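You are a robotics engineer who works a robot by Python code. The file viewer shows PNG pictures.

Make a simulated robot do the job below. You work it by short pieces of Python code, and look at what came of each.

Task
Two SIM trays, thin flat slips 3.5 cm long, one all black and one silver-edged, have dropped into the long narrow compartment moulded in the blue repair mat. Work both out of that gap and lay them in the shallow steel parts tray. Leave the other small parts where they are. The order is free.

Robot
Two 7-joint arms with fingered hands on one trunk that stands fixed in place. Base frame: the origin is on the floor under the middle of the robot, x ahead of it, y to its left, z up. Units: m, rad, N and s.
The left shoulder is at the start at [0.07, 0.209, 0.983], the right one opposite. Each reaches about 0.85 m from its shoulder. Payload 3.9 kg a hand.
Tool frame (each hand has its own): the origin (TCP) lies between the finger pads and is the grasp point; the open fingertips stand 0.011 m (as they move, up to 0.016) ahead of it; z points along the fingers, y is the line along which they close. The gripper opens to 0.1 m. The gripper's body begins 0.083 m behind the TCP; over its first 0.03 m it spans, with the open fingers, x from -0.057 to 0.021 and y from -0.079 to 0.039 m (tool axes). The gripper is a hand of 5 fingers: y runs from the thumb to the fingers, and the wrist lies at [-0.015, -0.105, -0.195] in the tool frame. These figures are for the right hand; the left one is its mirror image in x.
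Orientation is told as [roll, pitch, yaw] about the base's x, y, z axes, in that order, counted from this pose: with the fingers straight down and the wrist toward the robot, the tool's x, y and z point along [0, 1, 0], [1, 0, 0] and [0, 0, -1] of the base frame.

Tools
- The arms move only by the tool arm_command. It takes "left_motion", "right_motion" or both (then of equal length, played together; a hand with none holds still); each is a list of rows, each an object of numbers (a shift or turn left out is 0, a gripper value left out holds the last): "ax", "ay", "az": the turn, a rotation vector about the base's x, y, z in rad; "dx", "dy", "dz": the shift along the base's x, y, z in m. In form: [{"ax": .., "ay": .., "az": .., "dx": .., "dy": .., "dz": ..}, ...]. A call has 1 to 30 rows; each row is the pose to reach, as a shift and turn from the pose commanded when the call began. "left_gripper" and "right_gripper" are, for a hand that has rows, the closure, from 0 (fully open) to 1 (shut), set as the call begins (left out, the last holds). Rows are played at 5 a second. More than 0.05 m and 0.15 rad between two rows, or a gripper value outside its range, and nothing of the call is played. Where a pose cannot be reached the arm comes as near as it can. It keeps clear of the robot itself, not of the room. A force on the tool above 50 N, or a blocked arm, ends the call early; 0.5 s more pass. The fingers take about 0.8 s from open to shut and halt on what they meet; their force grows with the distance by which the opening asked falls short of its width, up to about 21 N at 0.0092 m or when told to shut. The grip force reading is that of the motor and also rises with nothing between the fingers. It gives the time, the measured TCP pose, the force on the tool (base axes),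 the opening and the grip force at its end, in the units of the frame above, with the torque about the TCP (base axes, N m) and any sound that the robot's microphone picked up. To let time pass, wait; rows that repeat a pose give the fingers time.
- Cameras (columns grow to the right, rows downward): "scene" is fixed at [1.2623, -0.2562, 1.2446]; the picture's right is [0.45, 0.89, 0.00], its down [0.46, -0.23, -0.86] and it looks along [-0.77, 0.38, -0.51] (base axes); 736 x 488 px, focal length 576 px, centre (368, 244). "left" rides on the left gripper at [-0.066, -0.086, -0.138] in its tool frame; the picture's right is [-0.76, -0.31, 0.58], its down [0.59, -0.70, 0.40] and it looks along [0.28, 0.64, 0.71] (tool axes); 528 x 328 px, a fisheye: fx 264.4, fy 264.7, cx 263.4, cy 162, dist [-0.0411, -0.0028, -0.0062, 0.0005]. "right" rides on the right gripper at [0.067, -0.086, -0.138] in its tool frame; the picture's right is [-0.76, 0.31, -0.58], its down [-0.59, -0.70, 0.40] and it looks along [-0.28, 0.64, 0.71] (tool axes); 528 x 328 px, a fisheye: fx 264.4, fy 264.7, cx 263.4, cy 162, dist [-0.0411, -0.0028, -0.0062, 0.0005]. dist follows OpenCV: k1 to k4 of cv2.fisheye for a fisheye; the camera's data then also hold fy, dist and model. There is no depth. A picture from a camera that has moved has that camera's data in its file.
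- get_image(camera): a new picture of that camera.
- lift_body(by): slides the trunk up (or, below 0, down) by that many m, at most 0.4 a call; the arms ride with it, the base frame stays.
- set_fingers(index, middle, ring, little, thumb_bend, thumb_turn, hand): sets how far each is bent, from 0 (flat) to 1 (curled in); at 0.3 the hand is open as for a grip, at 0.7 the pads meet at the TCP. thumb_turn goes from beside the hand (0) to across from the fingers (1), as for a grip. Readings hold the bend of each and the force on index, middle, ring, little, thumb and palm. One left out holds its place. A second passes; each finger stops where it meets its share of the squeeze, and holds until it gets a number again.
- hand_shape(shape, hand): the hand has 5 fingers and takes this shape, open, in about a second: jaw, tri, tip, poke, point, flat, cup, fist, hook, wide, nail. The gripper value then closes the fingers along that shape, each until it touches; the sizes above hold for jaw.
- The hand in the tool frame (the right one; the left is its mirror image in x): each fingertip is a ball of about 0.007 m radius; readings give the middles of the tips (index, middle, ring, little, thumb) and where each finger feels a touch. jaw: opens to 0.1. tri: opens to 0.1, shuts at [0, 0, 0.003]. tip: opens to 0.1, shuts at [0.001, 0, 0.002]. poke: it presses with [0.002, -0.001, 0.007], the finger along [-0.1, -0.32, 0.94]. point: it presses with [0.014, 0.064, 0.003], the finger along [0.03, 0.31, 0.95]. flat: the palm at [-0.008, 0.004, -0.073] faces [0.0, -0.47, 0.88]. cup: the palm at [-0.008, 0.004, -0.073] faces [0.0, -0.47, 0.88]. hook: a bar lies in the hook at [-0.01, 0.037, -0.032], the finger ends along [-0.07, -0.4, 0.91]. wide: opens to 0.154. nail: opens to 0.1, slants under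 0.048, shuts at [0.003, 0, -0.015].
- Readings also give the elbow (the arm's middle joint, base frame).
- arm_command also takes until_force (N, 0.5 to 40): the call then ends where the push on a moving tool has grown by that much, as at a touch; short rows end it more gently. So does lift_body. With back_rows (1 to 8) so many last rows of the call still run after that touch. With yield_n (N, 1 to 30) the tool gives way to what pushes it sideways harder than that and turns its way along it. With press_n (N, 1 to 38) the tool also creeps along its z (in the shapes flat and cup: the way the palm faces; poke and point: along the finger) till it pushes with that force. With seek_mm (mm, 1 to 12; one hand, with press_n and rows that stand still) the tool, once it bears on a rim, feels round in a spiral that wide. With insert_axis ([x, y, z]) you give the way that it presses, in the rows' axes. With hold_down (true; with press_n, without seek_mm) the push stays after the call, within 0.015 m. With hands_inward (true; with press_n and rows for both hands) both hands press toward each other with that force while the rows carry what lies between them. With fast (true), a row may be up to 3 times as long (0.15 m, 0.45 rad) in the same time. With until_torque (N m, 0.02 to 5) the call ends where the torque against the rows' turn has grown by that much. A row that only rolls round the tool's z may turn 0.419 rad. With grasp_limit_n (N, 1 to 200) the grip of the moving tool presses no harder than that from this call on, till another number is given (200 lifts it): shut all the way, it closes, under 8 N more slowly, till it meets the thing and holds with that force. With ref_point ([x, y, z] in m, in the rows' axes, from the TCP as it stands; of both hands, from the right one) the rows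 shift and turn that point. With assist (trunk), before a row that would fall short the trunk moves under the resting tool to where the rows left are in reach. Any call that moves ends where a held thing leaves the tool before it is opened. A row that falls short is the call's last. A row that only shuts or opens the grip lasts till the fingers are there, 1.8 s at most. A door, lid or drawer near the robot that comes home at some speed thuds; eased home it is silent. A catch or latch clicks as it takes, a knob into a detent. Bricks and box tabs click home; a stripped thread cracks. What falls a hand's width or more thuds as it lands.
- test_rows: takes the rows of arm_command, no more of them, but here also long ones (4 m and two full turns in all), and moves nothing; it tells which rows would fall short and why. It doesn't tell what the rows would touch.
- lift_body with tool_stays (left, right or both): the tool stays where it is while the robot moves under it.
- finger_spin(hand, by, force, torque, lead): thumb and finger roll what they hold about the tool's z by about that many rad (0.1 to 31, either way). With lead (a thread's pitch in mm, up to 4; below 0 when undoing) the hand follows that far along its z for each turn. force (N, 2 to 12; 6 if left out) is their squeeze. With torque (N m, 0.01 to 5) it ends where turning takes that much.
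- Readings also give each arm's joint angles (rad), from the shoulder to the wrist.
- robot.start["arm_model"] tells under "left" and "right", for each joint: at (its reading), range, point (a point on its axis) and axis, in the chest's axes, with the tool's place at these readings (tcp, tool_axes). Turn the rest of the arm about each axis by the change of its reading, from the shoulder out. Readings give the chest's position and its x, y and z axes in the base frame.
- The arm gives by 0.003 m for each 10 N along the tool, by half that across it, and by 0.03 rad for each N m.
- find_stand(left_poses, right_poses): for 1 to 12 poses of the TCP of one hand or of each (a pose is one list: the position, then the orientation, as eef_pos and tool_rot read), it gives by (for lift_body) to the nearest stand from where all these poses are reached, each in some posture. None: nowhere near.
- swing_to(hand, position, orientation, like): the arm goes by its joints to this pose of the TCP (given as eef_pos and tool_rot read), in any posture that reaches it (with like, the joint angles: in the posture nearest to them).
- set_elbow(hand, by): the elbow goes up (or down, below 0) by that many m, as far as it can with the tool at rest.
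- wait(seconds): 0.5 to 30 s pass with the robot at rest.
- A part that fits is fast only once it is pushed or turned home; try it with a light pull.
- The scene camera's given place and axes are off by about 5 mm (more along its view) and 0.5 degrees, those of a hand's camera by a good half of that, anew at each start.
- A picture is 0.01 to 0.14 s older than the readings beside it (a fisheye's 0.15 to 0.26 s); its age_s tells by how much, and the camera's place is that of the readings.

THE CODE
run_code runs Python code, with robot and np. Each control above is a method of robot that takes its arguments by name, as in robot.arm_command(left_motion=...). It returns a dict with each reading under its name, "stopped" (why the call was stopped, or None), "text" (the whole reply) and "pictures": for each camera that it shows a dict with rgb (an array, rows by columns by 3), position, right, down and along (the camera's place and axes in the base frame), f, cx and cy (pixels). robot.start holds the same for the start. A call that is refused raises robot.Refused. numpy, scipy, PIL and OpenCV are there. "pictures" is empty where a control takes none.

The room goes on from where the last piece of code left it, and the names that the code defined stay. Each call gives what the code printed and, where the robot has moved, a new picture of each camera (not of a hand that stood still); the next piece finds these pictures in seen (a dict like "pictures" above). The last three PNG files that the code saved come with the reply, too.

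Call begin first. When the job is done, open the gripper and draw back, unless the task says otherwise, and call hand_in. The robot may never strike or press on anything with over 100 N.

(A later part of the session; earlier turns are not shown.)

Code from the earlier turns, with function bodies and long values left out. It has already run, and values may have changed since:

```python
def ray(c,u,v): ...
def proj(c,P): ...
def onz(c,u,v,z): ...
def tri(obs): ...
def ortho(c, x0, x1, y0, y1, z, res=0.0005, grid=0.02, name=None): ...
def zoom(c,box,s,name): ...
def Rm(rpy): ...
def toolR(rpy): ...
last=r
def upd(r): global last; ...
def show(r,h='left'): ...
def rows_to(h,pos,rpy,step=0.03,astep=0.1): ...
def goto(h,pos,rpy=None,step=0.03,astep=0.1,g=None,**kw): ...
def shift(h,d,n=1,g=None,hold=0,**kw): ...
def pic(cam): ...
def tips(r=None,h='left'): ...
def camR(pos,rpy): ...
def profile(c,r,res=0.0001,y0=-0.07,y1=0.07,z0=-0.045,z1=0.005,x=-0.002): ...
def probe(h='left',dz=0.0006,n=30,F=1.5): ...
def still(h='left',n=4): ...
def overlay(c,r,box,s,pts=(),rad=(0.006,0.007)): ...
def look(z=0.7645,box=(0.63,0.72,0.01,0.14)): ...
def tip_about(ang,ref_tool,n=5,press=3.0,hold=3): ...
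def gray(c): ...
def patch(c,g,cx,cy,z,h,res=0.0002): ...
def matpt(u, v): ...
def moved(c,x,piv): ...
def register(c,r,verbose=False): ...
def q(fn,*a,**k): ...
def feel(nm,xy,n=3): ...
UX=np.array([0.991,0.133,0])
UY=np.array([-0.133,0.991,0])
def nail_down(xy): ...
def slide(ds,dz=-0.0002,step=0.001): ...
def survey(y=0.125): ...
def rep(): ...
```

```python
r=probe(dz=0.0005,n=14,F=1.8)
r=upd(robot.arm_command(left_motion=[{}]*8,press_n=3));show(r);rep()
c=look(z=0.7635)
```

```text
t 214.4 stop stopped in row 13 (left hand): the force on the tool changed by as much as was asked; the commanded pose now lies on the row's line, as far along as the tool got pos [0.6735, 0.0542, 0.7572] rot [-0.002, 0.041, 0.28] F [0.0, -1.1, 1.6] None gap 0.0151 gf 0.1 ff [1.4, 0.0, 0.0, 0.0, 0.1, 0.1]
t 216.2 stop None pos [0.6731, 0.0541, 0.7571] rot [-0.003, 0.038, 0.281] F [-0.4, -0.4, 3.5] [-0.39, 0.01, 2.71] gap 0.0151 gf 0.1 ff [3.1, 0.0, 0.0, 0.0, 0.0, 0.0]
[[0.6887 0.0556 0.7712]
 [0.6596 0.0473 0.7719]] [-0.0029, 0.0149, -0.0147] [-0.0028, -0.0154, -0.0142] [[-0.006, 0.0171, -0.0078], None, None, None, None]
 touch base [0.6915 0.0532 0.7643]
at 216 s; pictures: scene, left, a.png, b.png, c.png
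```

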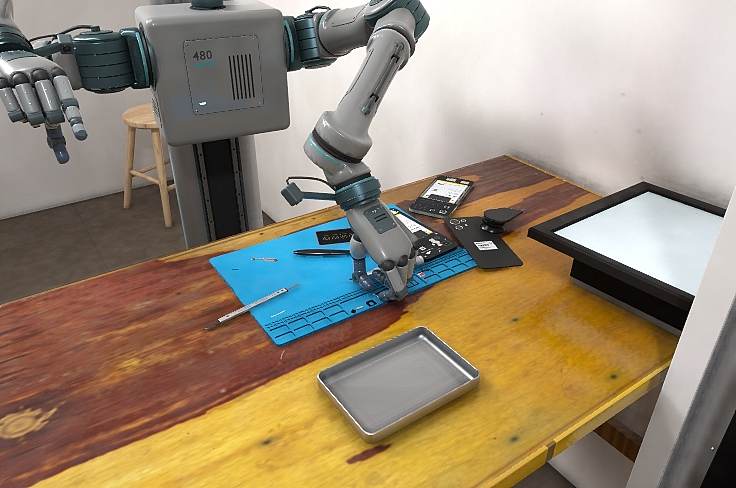

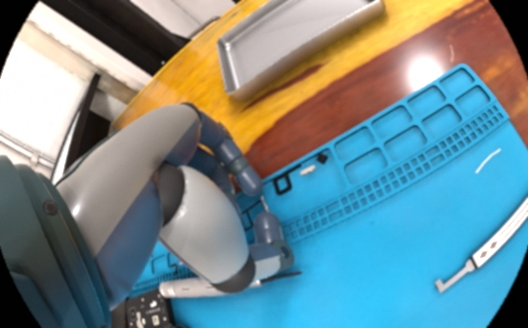

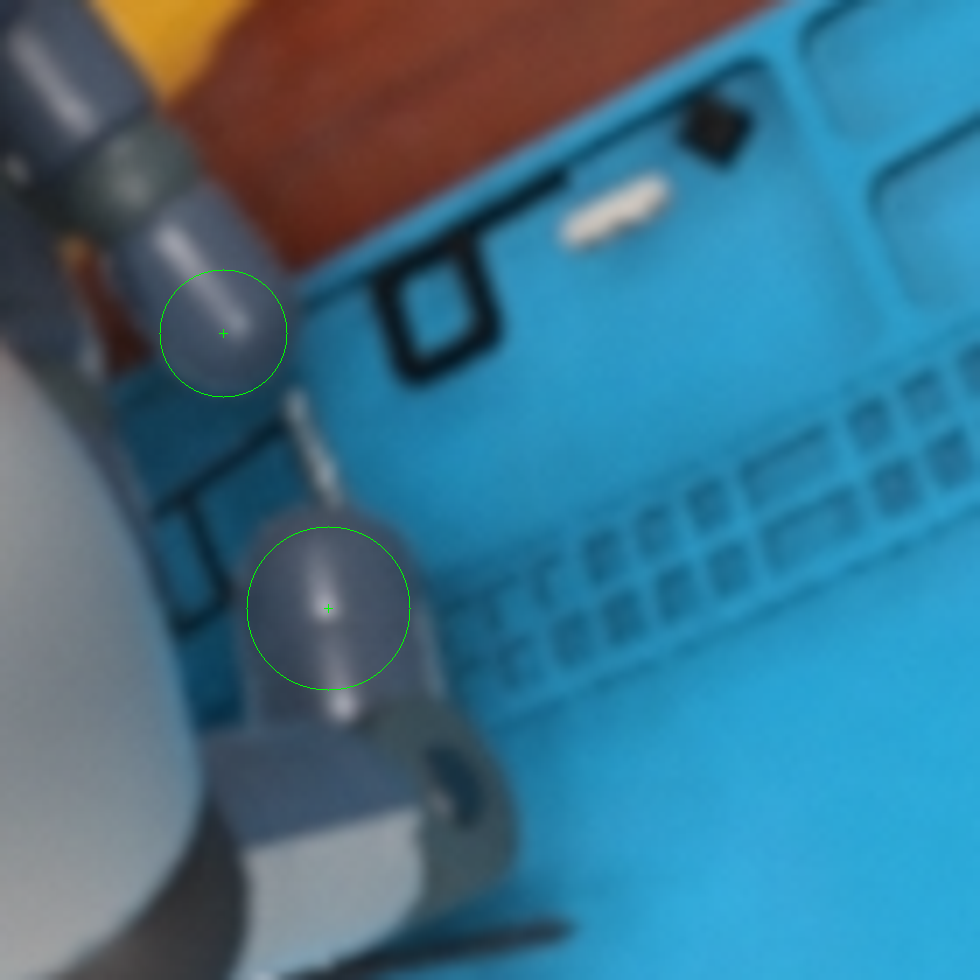

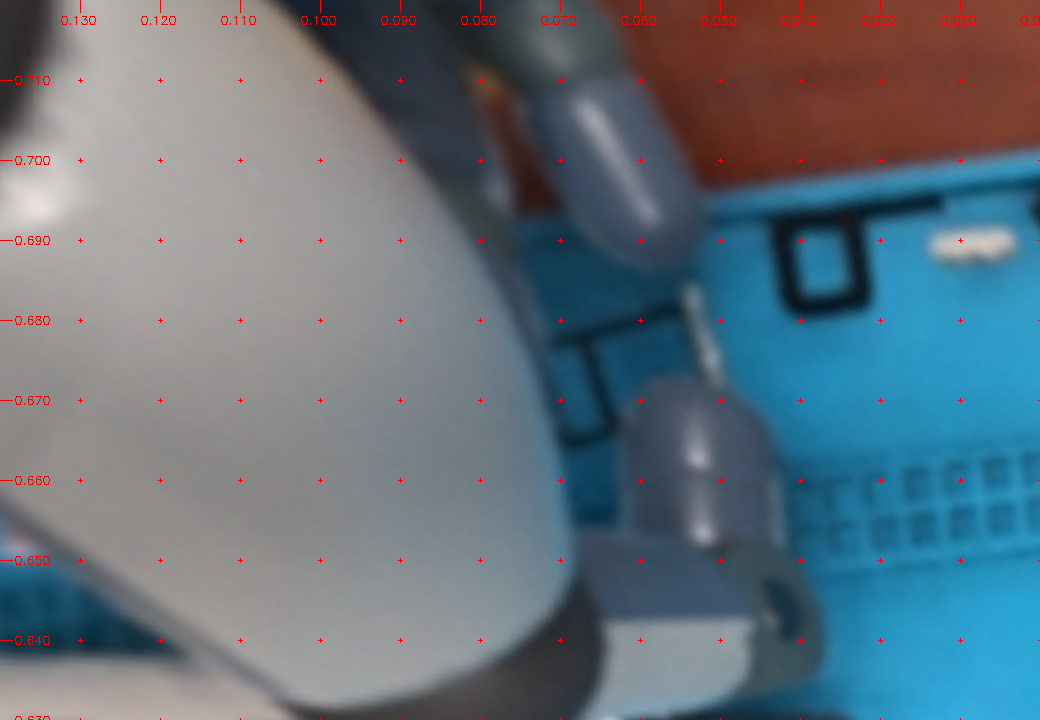

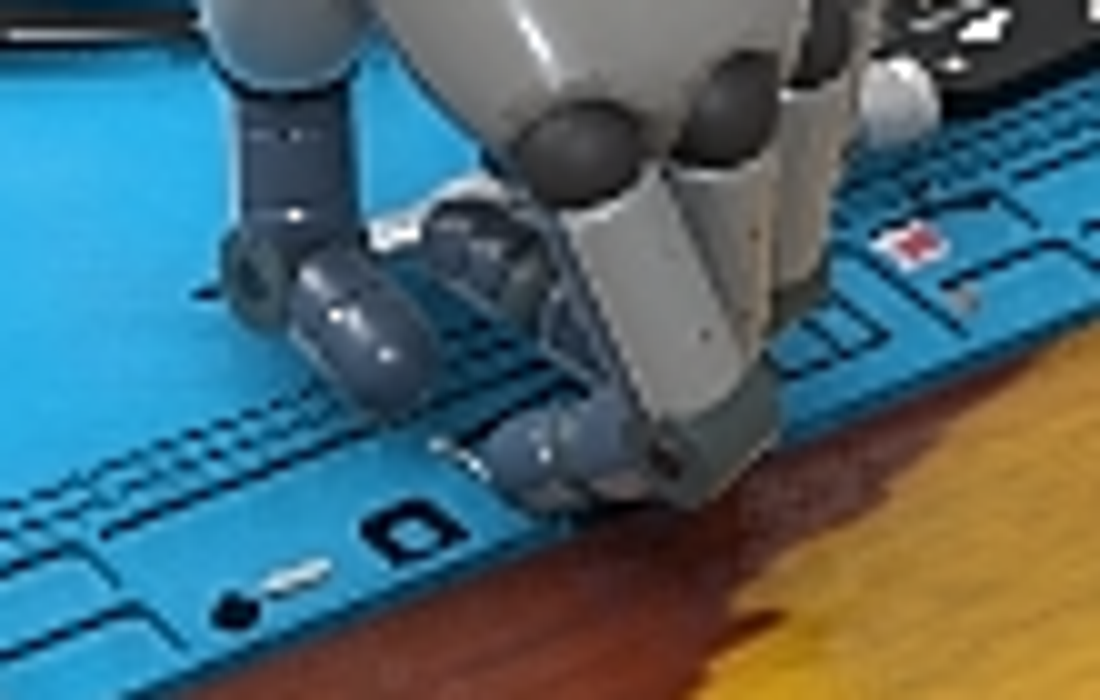

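```python
r=upd(robot.arm_command(left_motion=[{}]*8,press_n=3,left_gripper=0.888,grasp_limit_n=5));show(r);rep()
r=upd(robot.arm_command(left_motion=[{}]*8,press_n=3.5));show(r);rep()
c=look(z=0.7635)
```

```text
t 218.3 stop None pos [0.675, 0.0549, 0.7563] rot [-0.004, 0.038, 0.279] F [0.5, 0.5, 2.7] [0.53, 0.35, 2.36] gap 0.0107 gf 0.1 ff [3.3, 0.0, 0.1, 0.0, 3.7, 0.0]
[[0.6875 0.0548 0.7716]
 [0.664  0.0492 0.773 ]] [-0.0036, 0.0114, -0.0157] [-0.0025, -0.0128, -0.0162] [[-0.0073, 0.0164, -0.0094], None, None, None, [0.0014, -0.0136, -0.0084]]
 touch base [0.6931 0.0525 0.7651]
 touch base [0.6618 0.0526 0.7652]
t 220.5 stop None pos [0.6736, 0.0535, 0.7582] rot [-0.003, 0.034, 0.28] F [-2.2, 0.0, 5.2] [-0.01, 0.57, 4.19] gap 0.0153 gf 0.0 ff [5.4, 0.0, 0.1, 0.0, 0.1, 0.0]
[[0.6882 0.0545 0.7718]
 [0.6596 0.0473 0.7738]] [-0.0031, 0.0138, -0.0141] [-0.0021, -0.0157, -0.0151] [[-0.0061, 0.0167, -0.0079], None, None, None, None]
 touch base [0.6916 0.0523 0.7655]
at 221 s; pictures: scene, left, a.png, b.png, c.png
```

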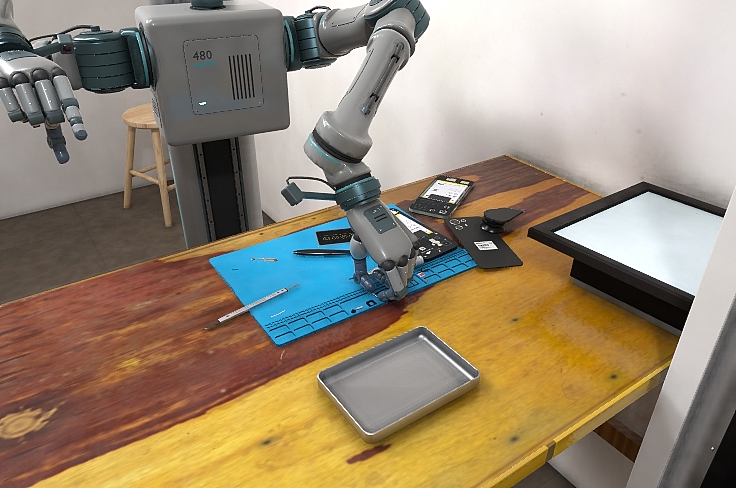

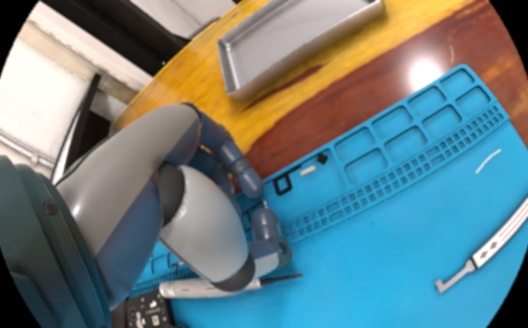

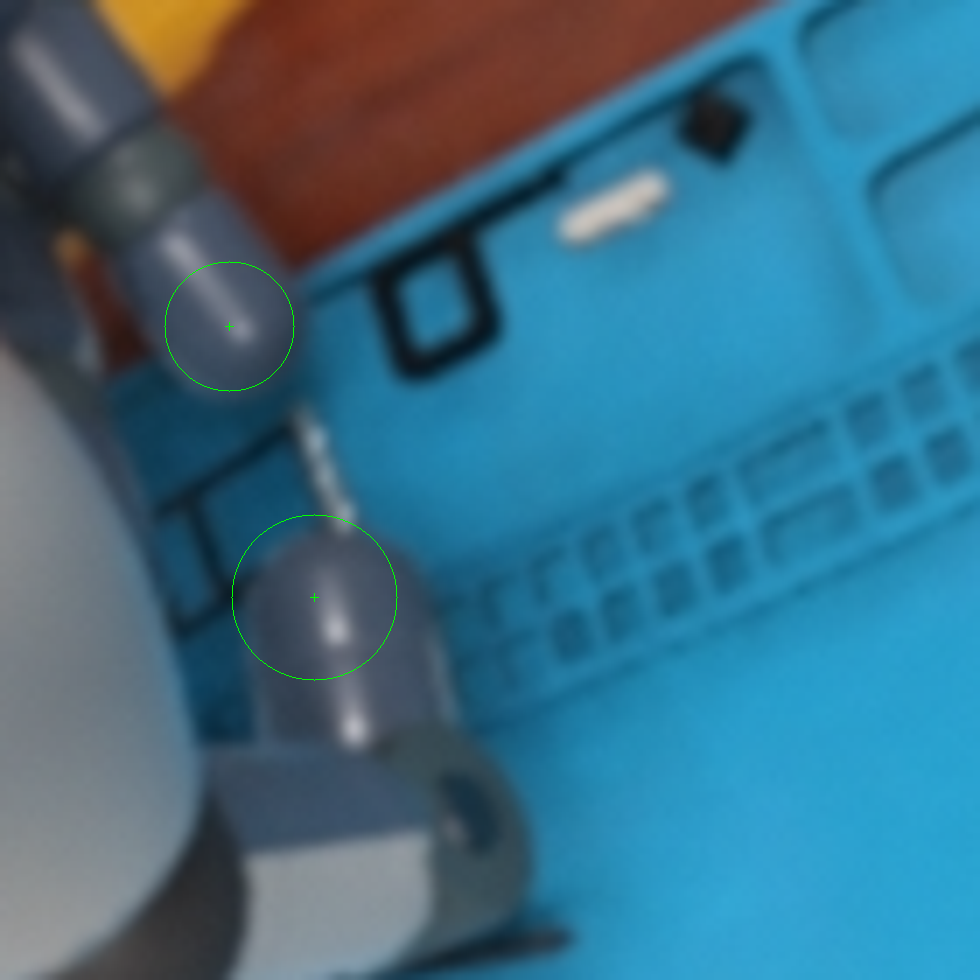

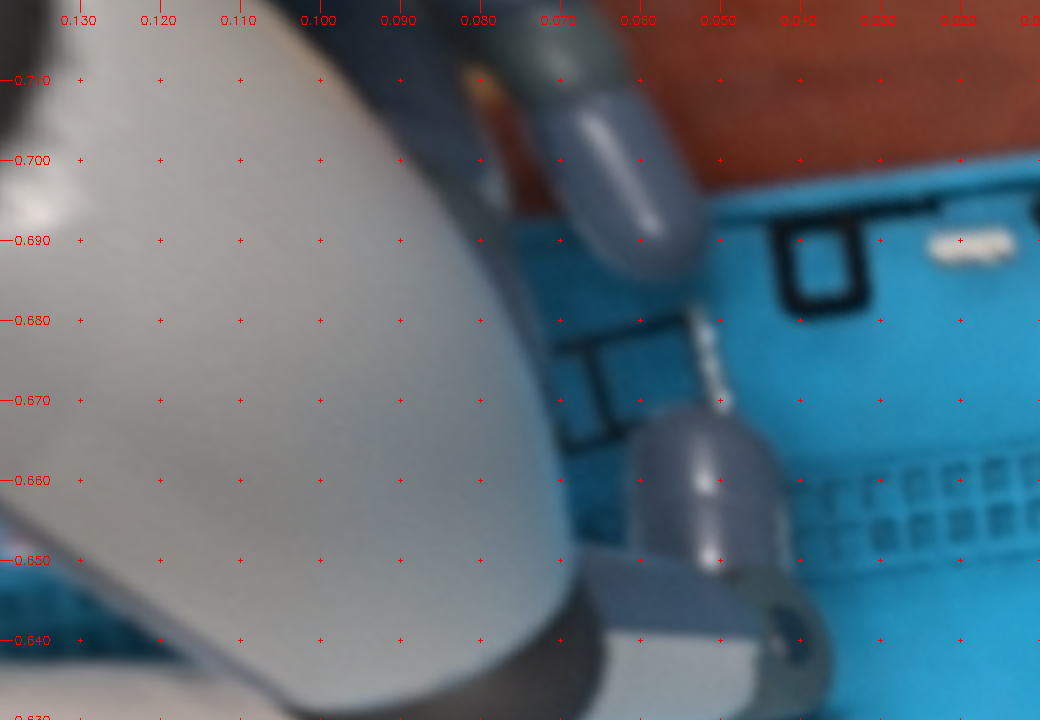

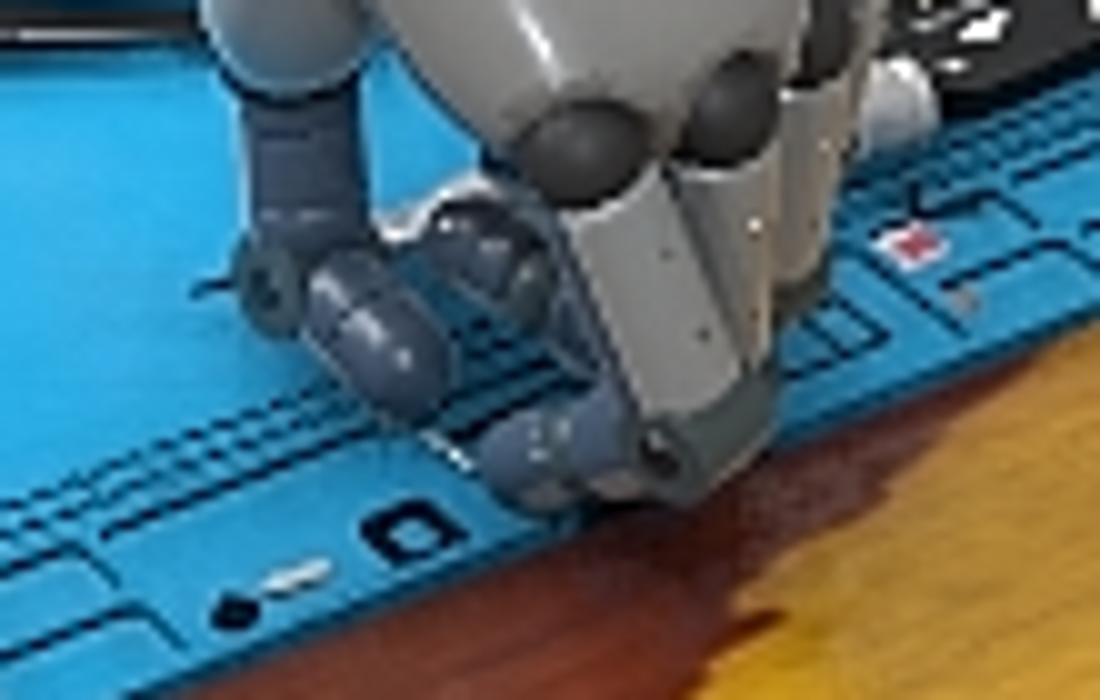

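```python
r=upd(robot.wait(seconds=1.0));show(r);rep()
r=upd(robot.wait(seconds=0.5));show(r);rep()
c=look(z=0.7635)
```

```text
t 222.3 stop None pos [0.6752, 0.0552, 0.7564] rot [-0.006, 0.037, 0.281] F [-0.2, 1.3, 3.8] [-0.38, 0.49, 4.27] gap 0.011 gf 0.1 ff [4.1, 0.1, 0.0, 0.0, 0.0, 0.1]
[[0.6909 0.0553 0.7702]
 [0.6641 0.0505 0.7734]] [-0.0043, 0.0146, -0.0143] [-0.0015, -0.0126, -0.0165] [[-0.0069, 0.016, -0.0082], None, None, None, None]
 touch base [0.6928 0.0531 0.764 ]
t 222.9 stop None pos [0.6753, 0.0551, 0.756] rot [-0.006, 0.037, 0.281] F [0.4, 0.1, 4.4] [-0.16, 0.6, 4.16] gap 0.0117 gf 0.0 ff [3.0, 0.0, 0.0, 0.1, 0.0, 0.0]
[[0.6894 0.0567 0.7713]
 [0.6642 0.0504 0.773 ]] [-0.0025, 0.0134, -0.0158] [-0.0015, -0.0126, -0.0165] [[-0.0062, 0.0164, -0.0081], None, None, None, None]
 touch base [0.693  0.0538 0.7635]
at 223 s; pictures: scene, a.png, b.png, c.png
```

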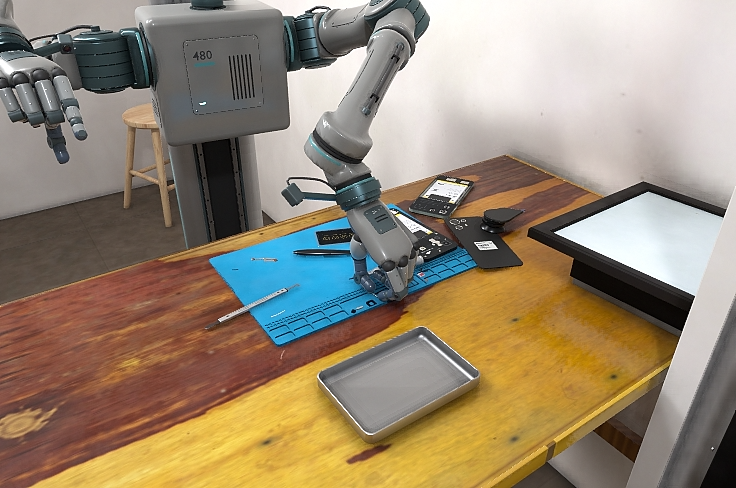

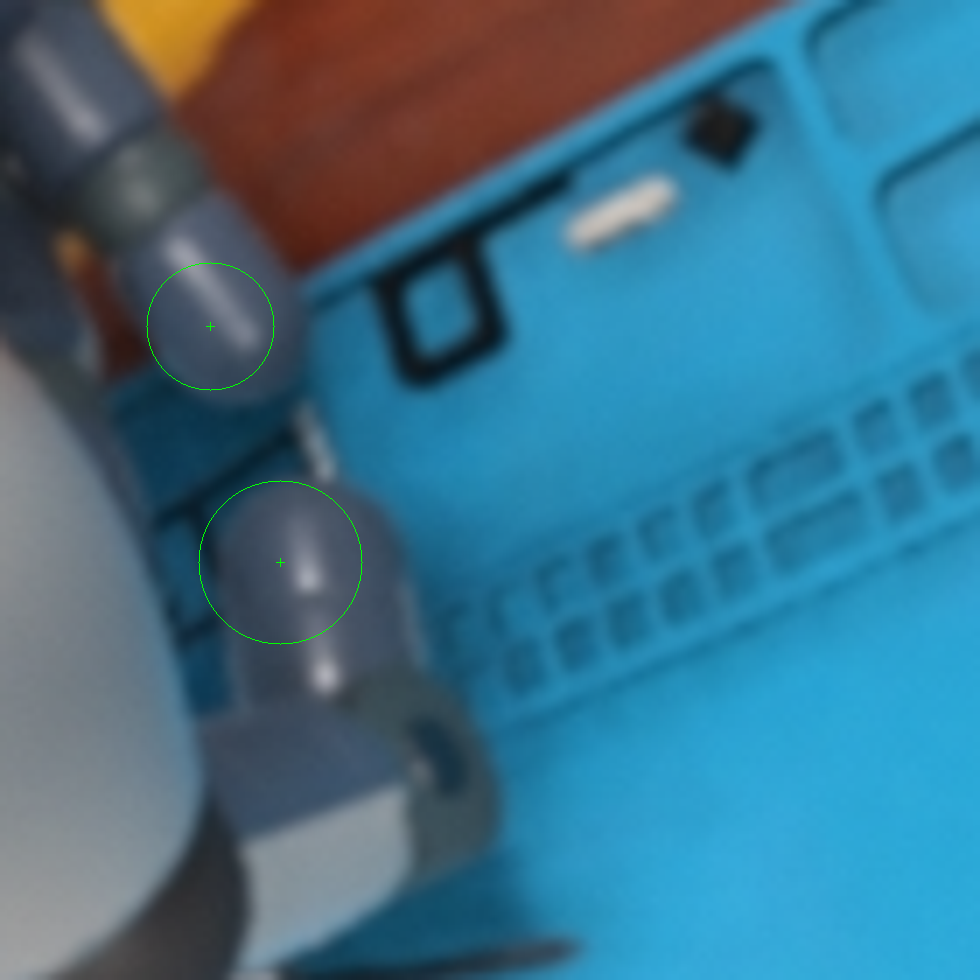

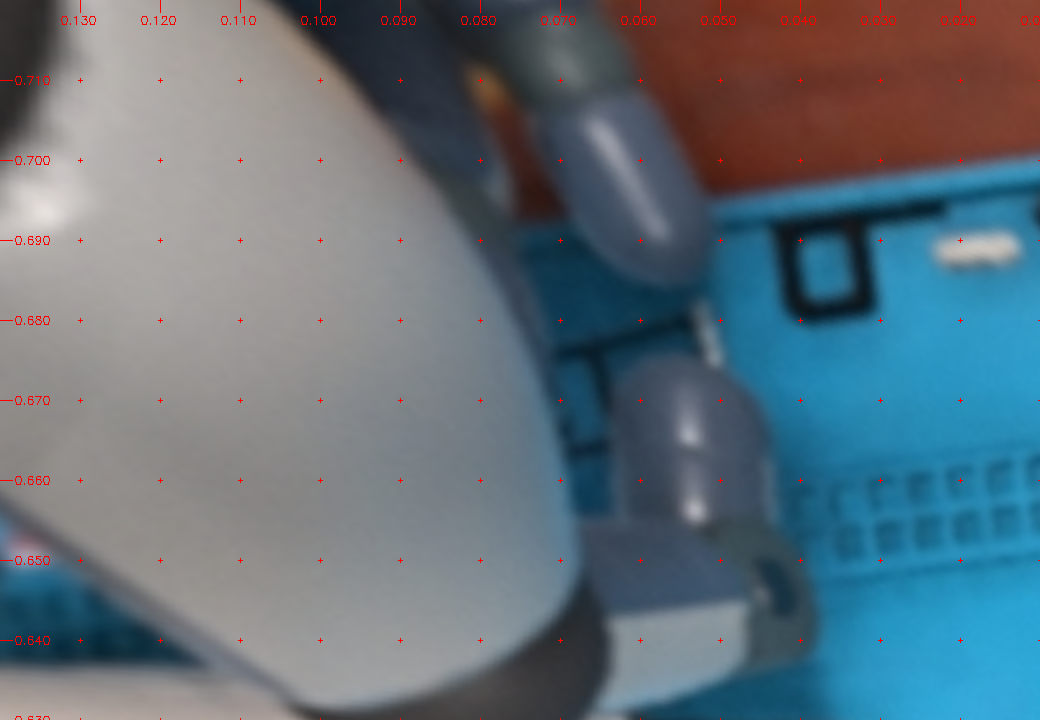

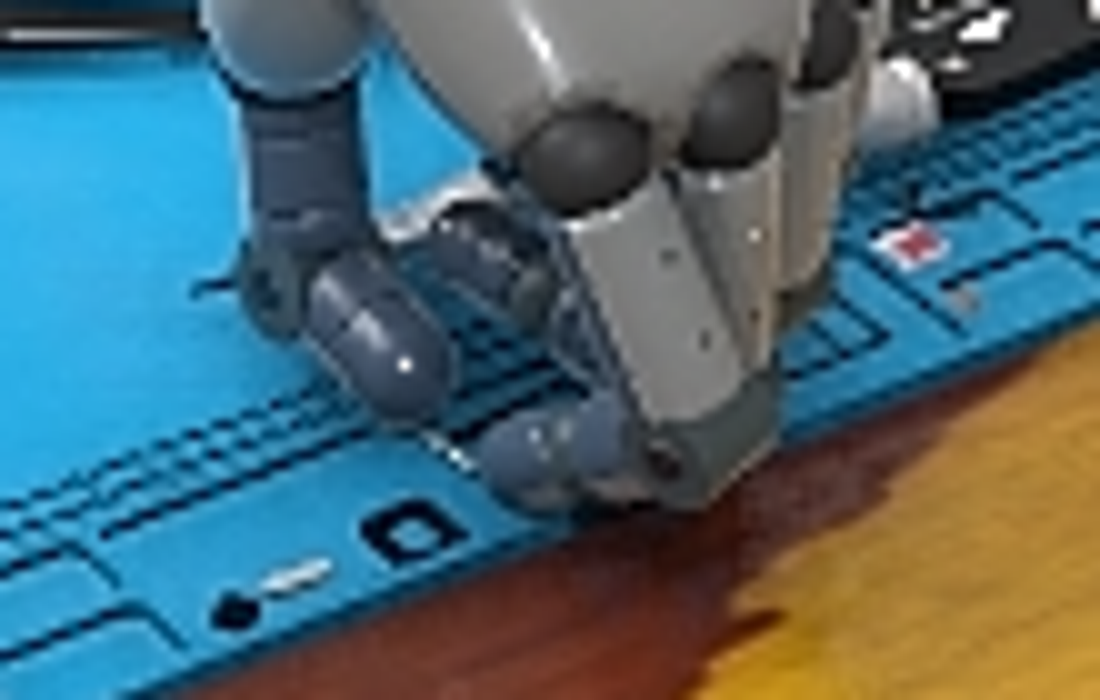

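```python
r=shift('left',[0,0,0.008],n=4)
r=shift('left',[0,0,0],g=0.80,hold=3)
r=shift('left',[0,0,0],g=0.865,hold=3)
r=goto('left',[0.673,0.0543,0.7605],[0,0.025,0.28],step=0.002)
r=still(n=2);rep()
c=look(z=0.7635)
```

```text
t 223.9 stop None pos [0.6745, 0.0543, 0.7626] rot [-0.002, 0.04, 0.28] F [0.3, 0.5, -0.3] None gap 0.0111 gf 0.0 ff [0.0, 0.1, 0.0, 0.1, 0.1, 0.0]
t 225.1 stop None pos [0.6745, 0.0543, 0.7624] rot [-0.002, 0.04, 0.28] F [-0.3, 0.6, 0.7] [-0.08, 0.07, 0.07] gap 0.0202 gf 0.1 ff [0.0, 0.0, 0.1, 0.0, 0.0, 0.1]
t 226.5 stop None pos [0.6745, 0.0543, 0.7624] rot [-0.002, 0.04, 0.28] F [0.2, 0.4, 0.2] [0.08, 0.2, -0.18] gap 0.013 gf 0.0 ff [0.1, 0.0, 0.0, 0.0, 0.0, 0.0]
t 227.3 stop None pos [0.6728, 0.0546, 0.7605] rot [-0.001, 0.026, 0.28] F [0.7, -0.3, -0.3] None gap 0.013 gf 0.0 ff [0.1, 0.0, 0.0, 0.1, 0.1, 0.0]
t 227.8 stop None pos [0.6727, 0.0546, 0.7603] rot [-0.001, 0.026, 0.28] F [0.4, -0.9, 0.5] [0.12, 0.09, 0.07] gap 0.013 gf 0.1 ff [0.0, 0.1, 0.1, 0.0, 0.0, 0.0]
[[0.6876 0.0547 0.7741]
 [0.6588 0.0488 0.7749]] [-0.004, 0.014, -0.0142] [-0.0018, -0.0153, -0.0142] None
at 228 s; pictures: scene, left, a.png, b.png, c.png
```

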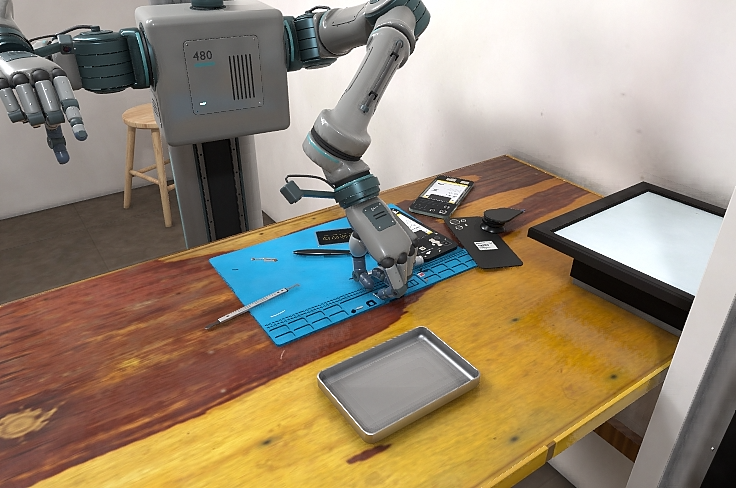

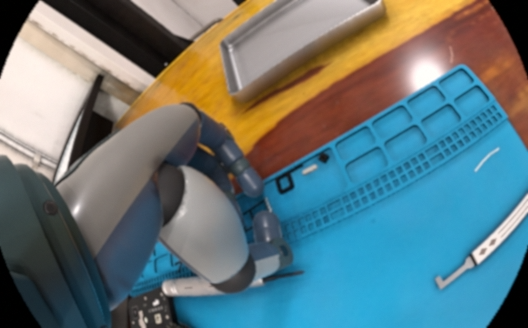

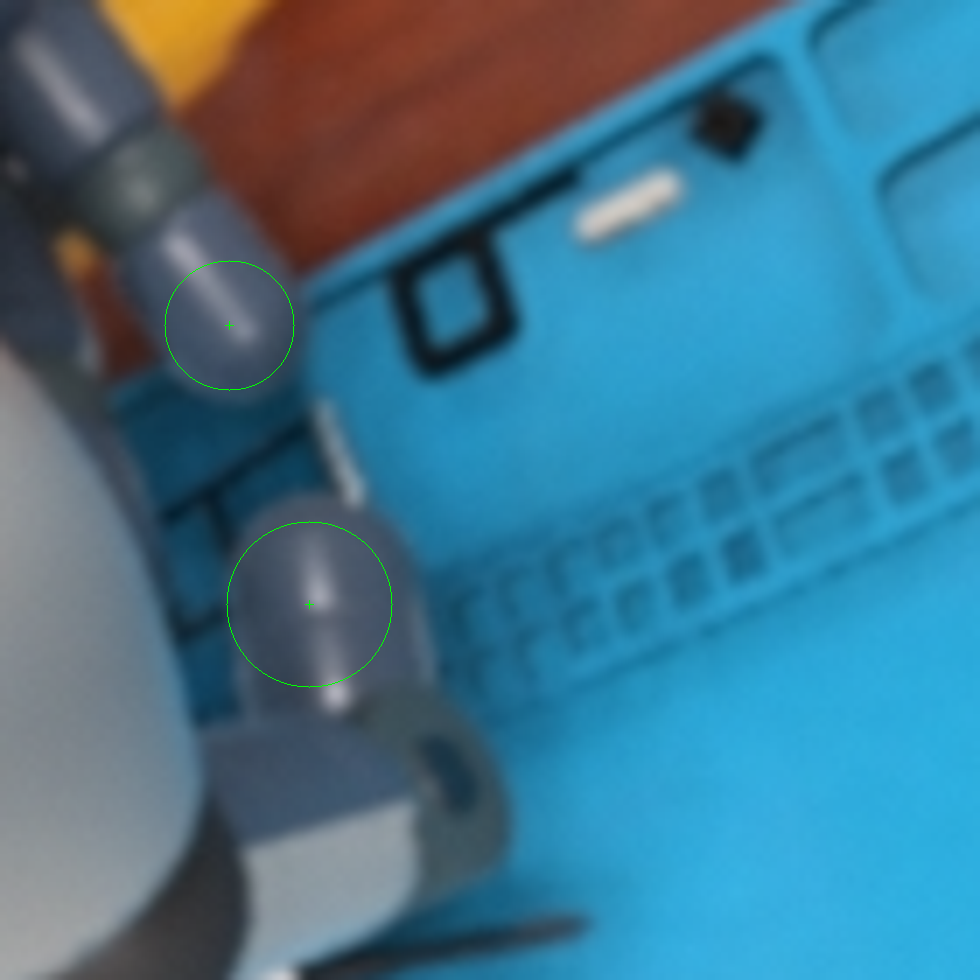

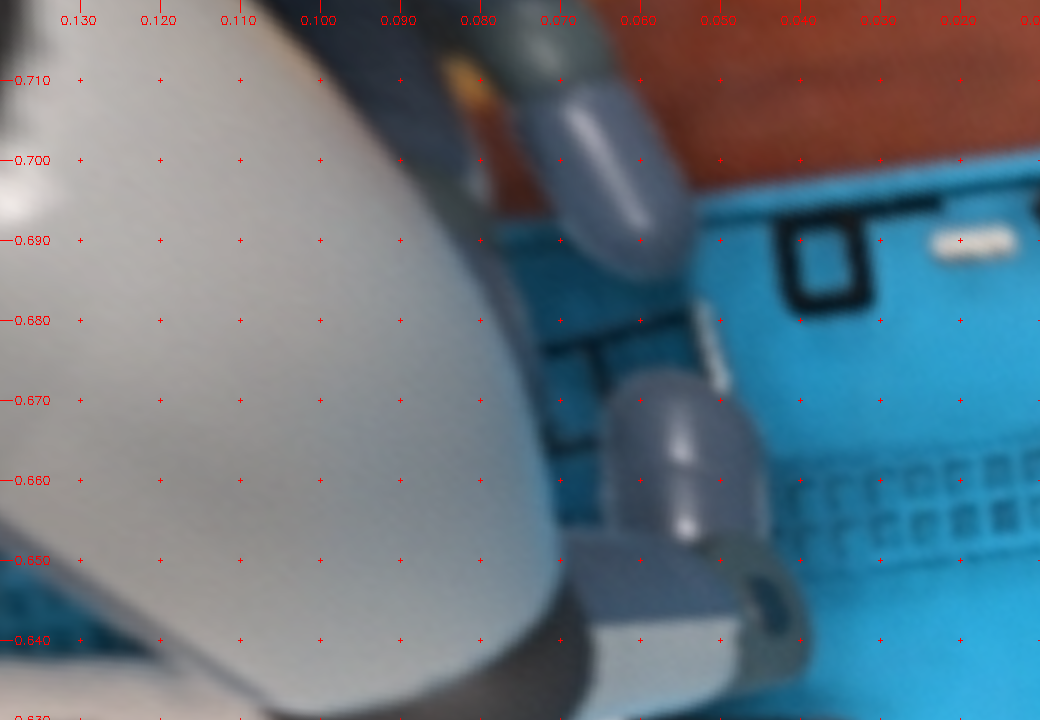

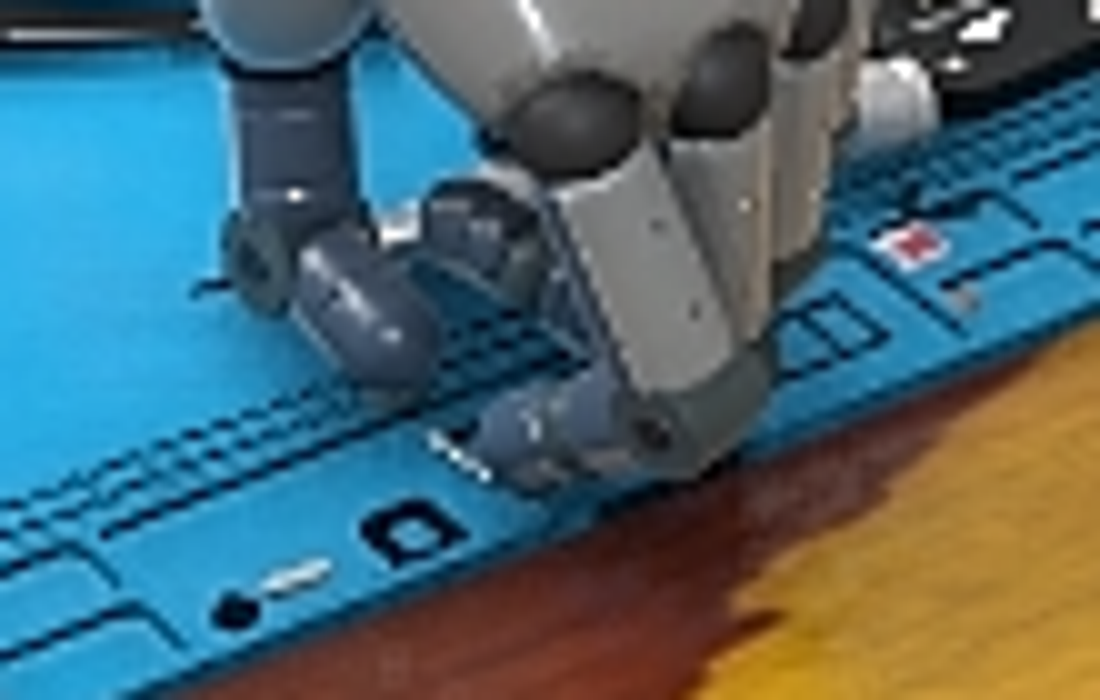

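```python
r=upd(robot.arm_command(left_motion=[dict(dx=0.0017,dy=0.0,ay=-0.008,ax=0.002)]*2));show(r)
r=probe(dz=0.0005,n=14,F=1.8)
r=upd(robot.arm_command(left_motion=[{}]*6,press_n=3));show(r);rep()
c=look(z=0.7635)
```

```text
t 228.6 stop None pos [0.6739, 0.0549, 0.7597] rot [-0.002, 0.015, 0.28] F [0.1, 0.4, 0.3] None gap 0.013 gf 0.0 ff [0.1, 0.0, 0.1, 0.0, 0.0, 0.0]
t 231.4 stop stopped in row 11 (left hand): the force on the tool changed by as much as was asked; the commanded pose now lies on the row's line, as far along as the tool got pos [0.6746, 0.0534, 0.7569] rot [-0.002, 0.015, 0.28] F [0.0, -0.3, 0.5] None gap 0.013 gf 0.1 ff [0.1, 0.0, 0.0, 0.0, 0.2, 0.1]
t 232.7 stop None pos [0.6744, 0.0532, 0.7564] rot [-0.004, 0.014, 0.28] F [-0.6, 0.5, 3.3] [-0.38, 0.03, 2.6] gap 0.0134 gf 0.0 ff [0.7, 0.0, 0.1, 0.0, 2.3, 0.0]
[[0.689  0.0539 0.7714]
 [0.6622 0.0477 0.7711]] [-0.0034, 0.014, -0.0152] [-0.002, -0.0135, -0.0145] [[-0.006, 0.0171, -0.0081], None, None, None, [0.0001, -0.0141, -0.0077]]
 touch base [0.6926 0.0522 0.7643]
 touch base [0.6609 0.0495 0.7643]
at 233 s; pictures: scene, left, a.png, b.png, c.png
```

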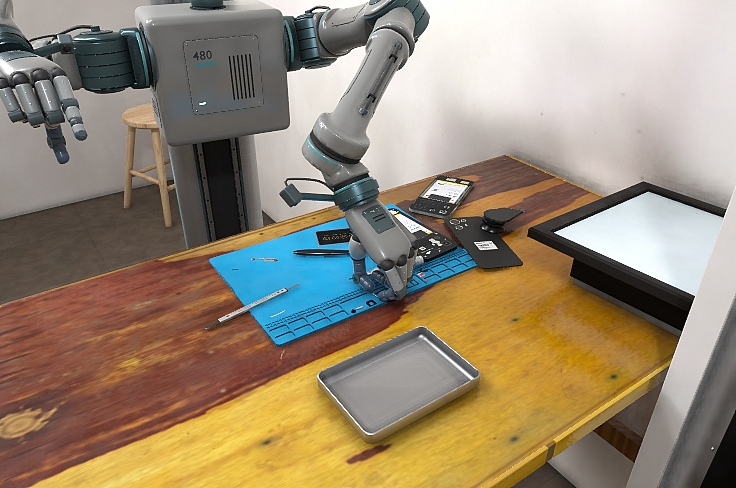

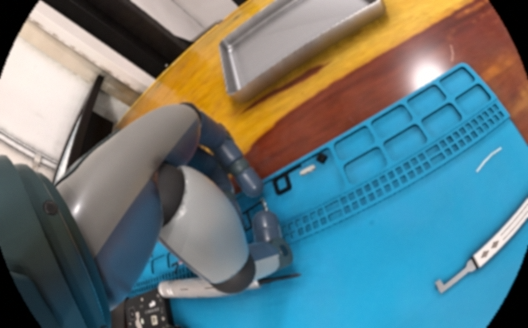

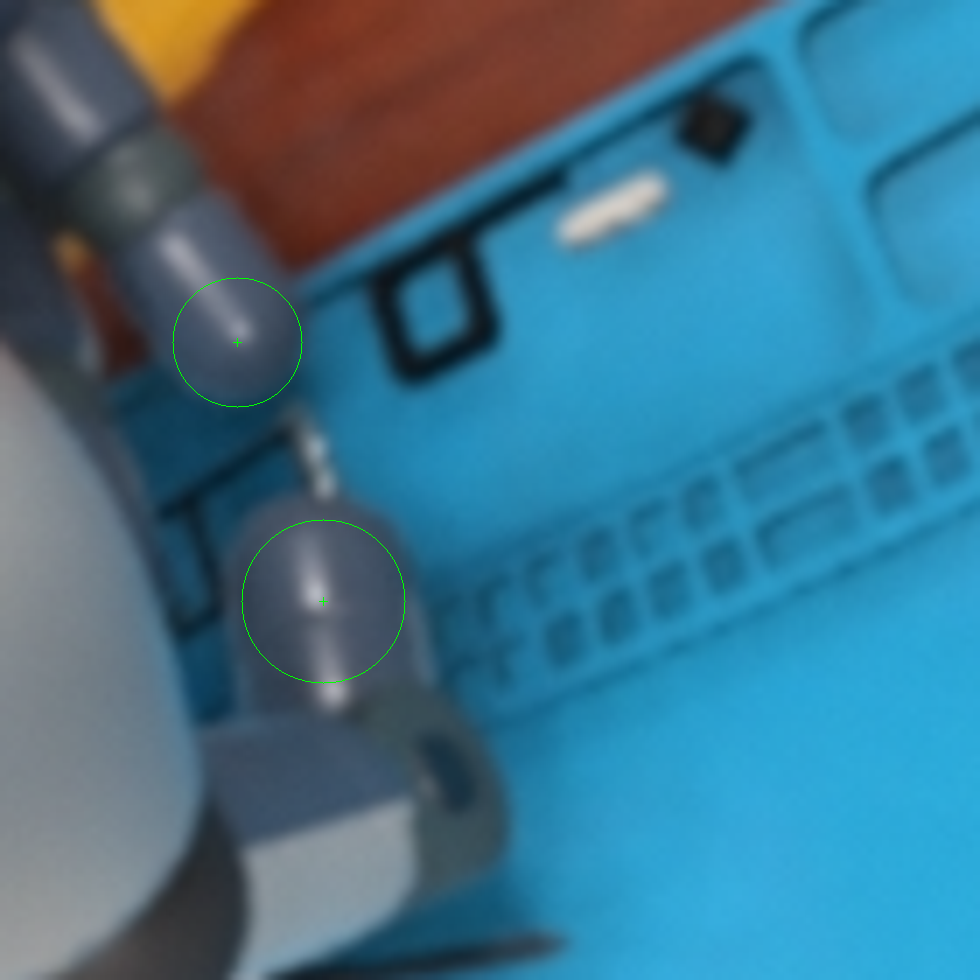

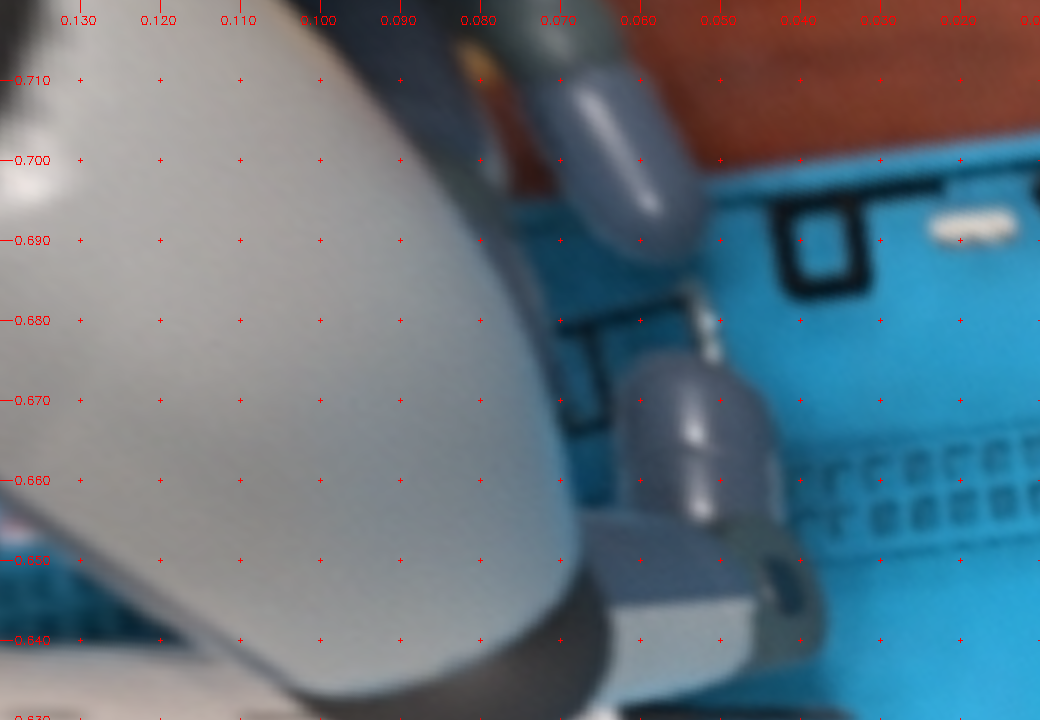

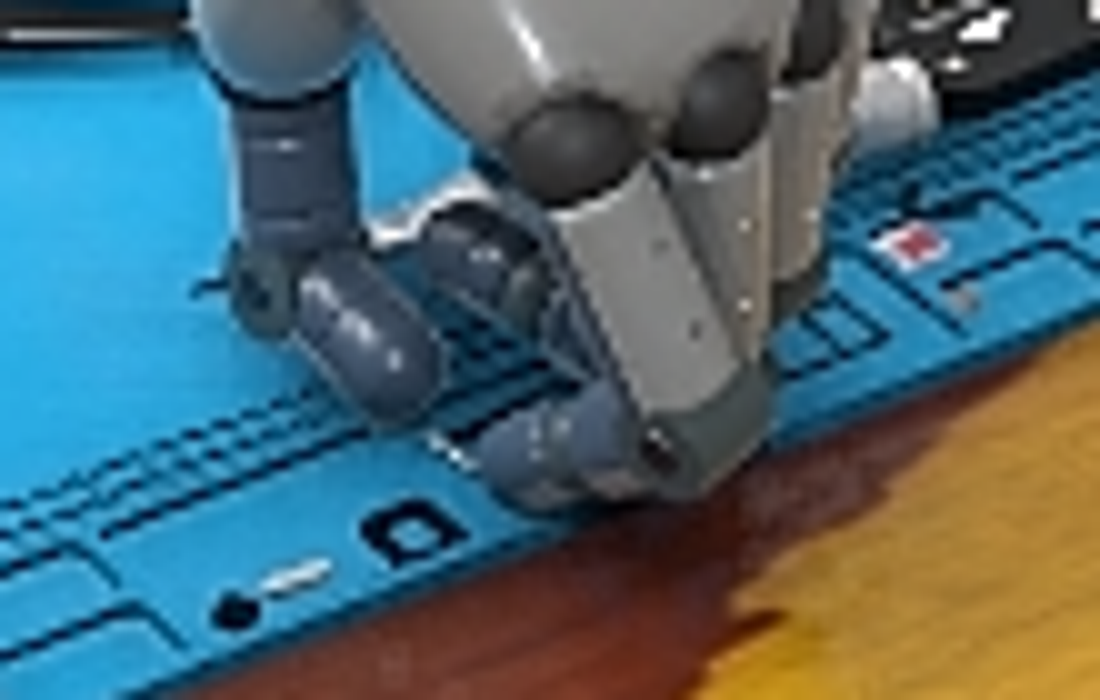

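```python
r=upd(robot.arm_command(left_motion=[{}]*8,press_n=3,left_gripper=1.0,grasp_limit_n=5));show(r);rep()
c=look(z=0.7635)
```

```text
t 234.8 stop stopped in row 8 (left hand): the held thing left the tool; the commanded pose is now the measured one pos [0.6737, 0.0528, 0.7547] rot [-0.002, 0.015, 0.28] F [0.7, -0.4, 1.5] [0.03, -0.1, 1.99] gap 0.0 gf 5.1 ff [0.0, 0.1, 0.1, 0.0, 0.0, 0.1]
[[0.6806 0.0485 0.7711]
 [0.6691 0.0482 0.7714]] [-0.0061, 0.0052, -0.0165] [-0.0032, -0.0059, -0.0166] None
at 235 s; pictures: scene, left, a.png, b.png, c.png
```

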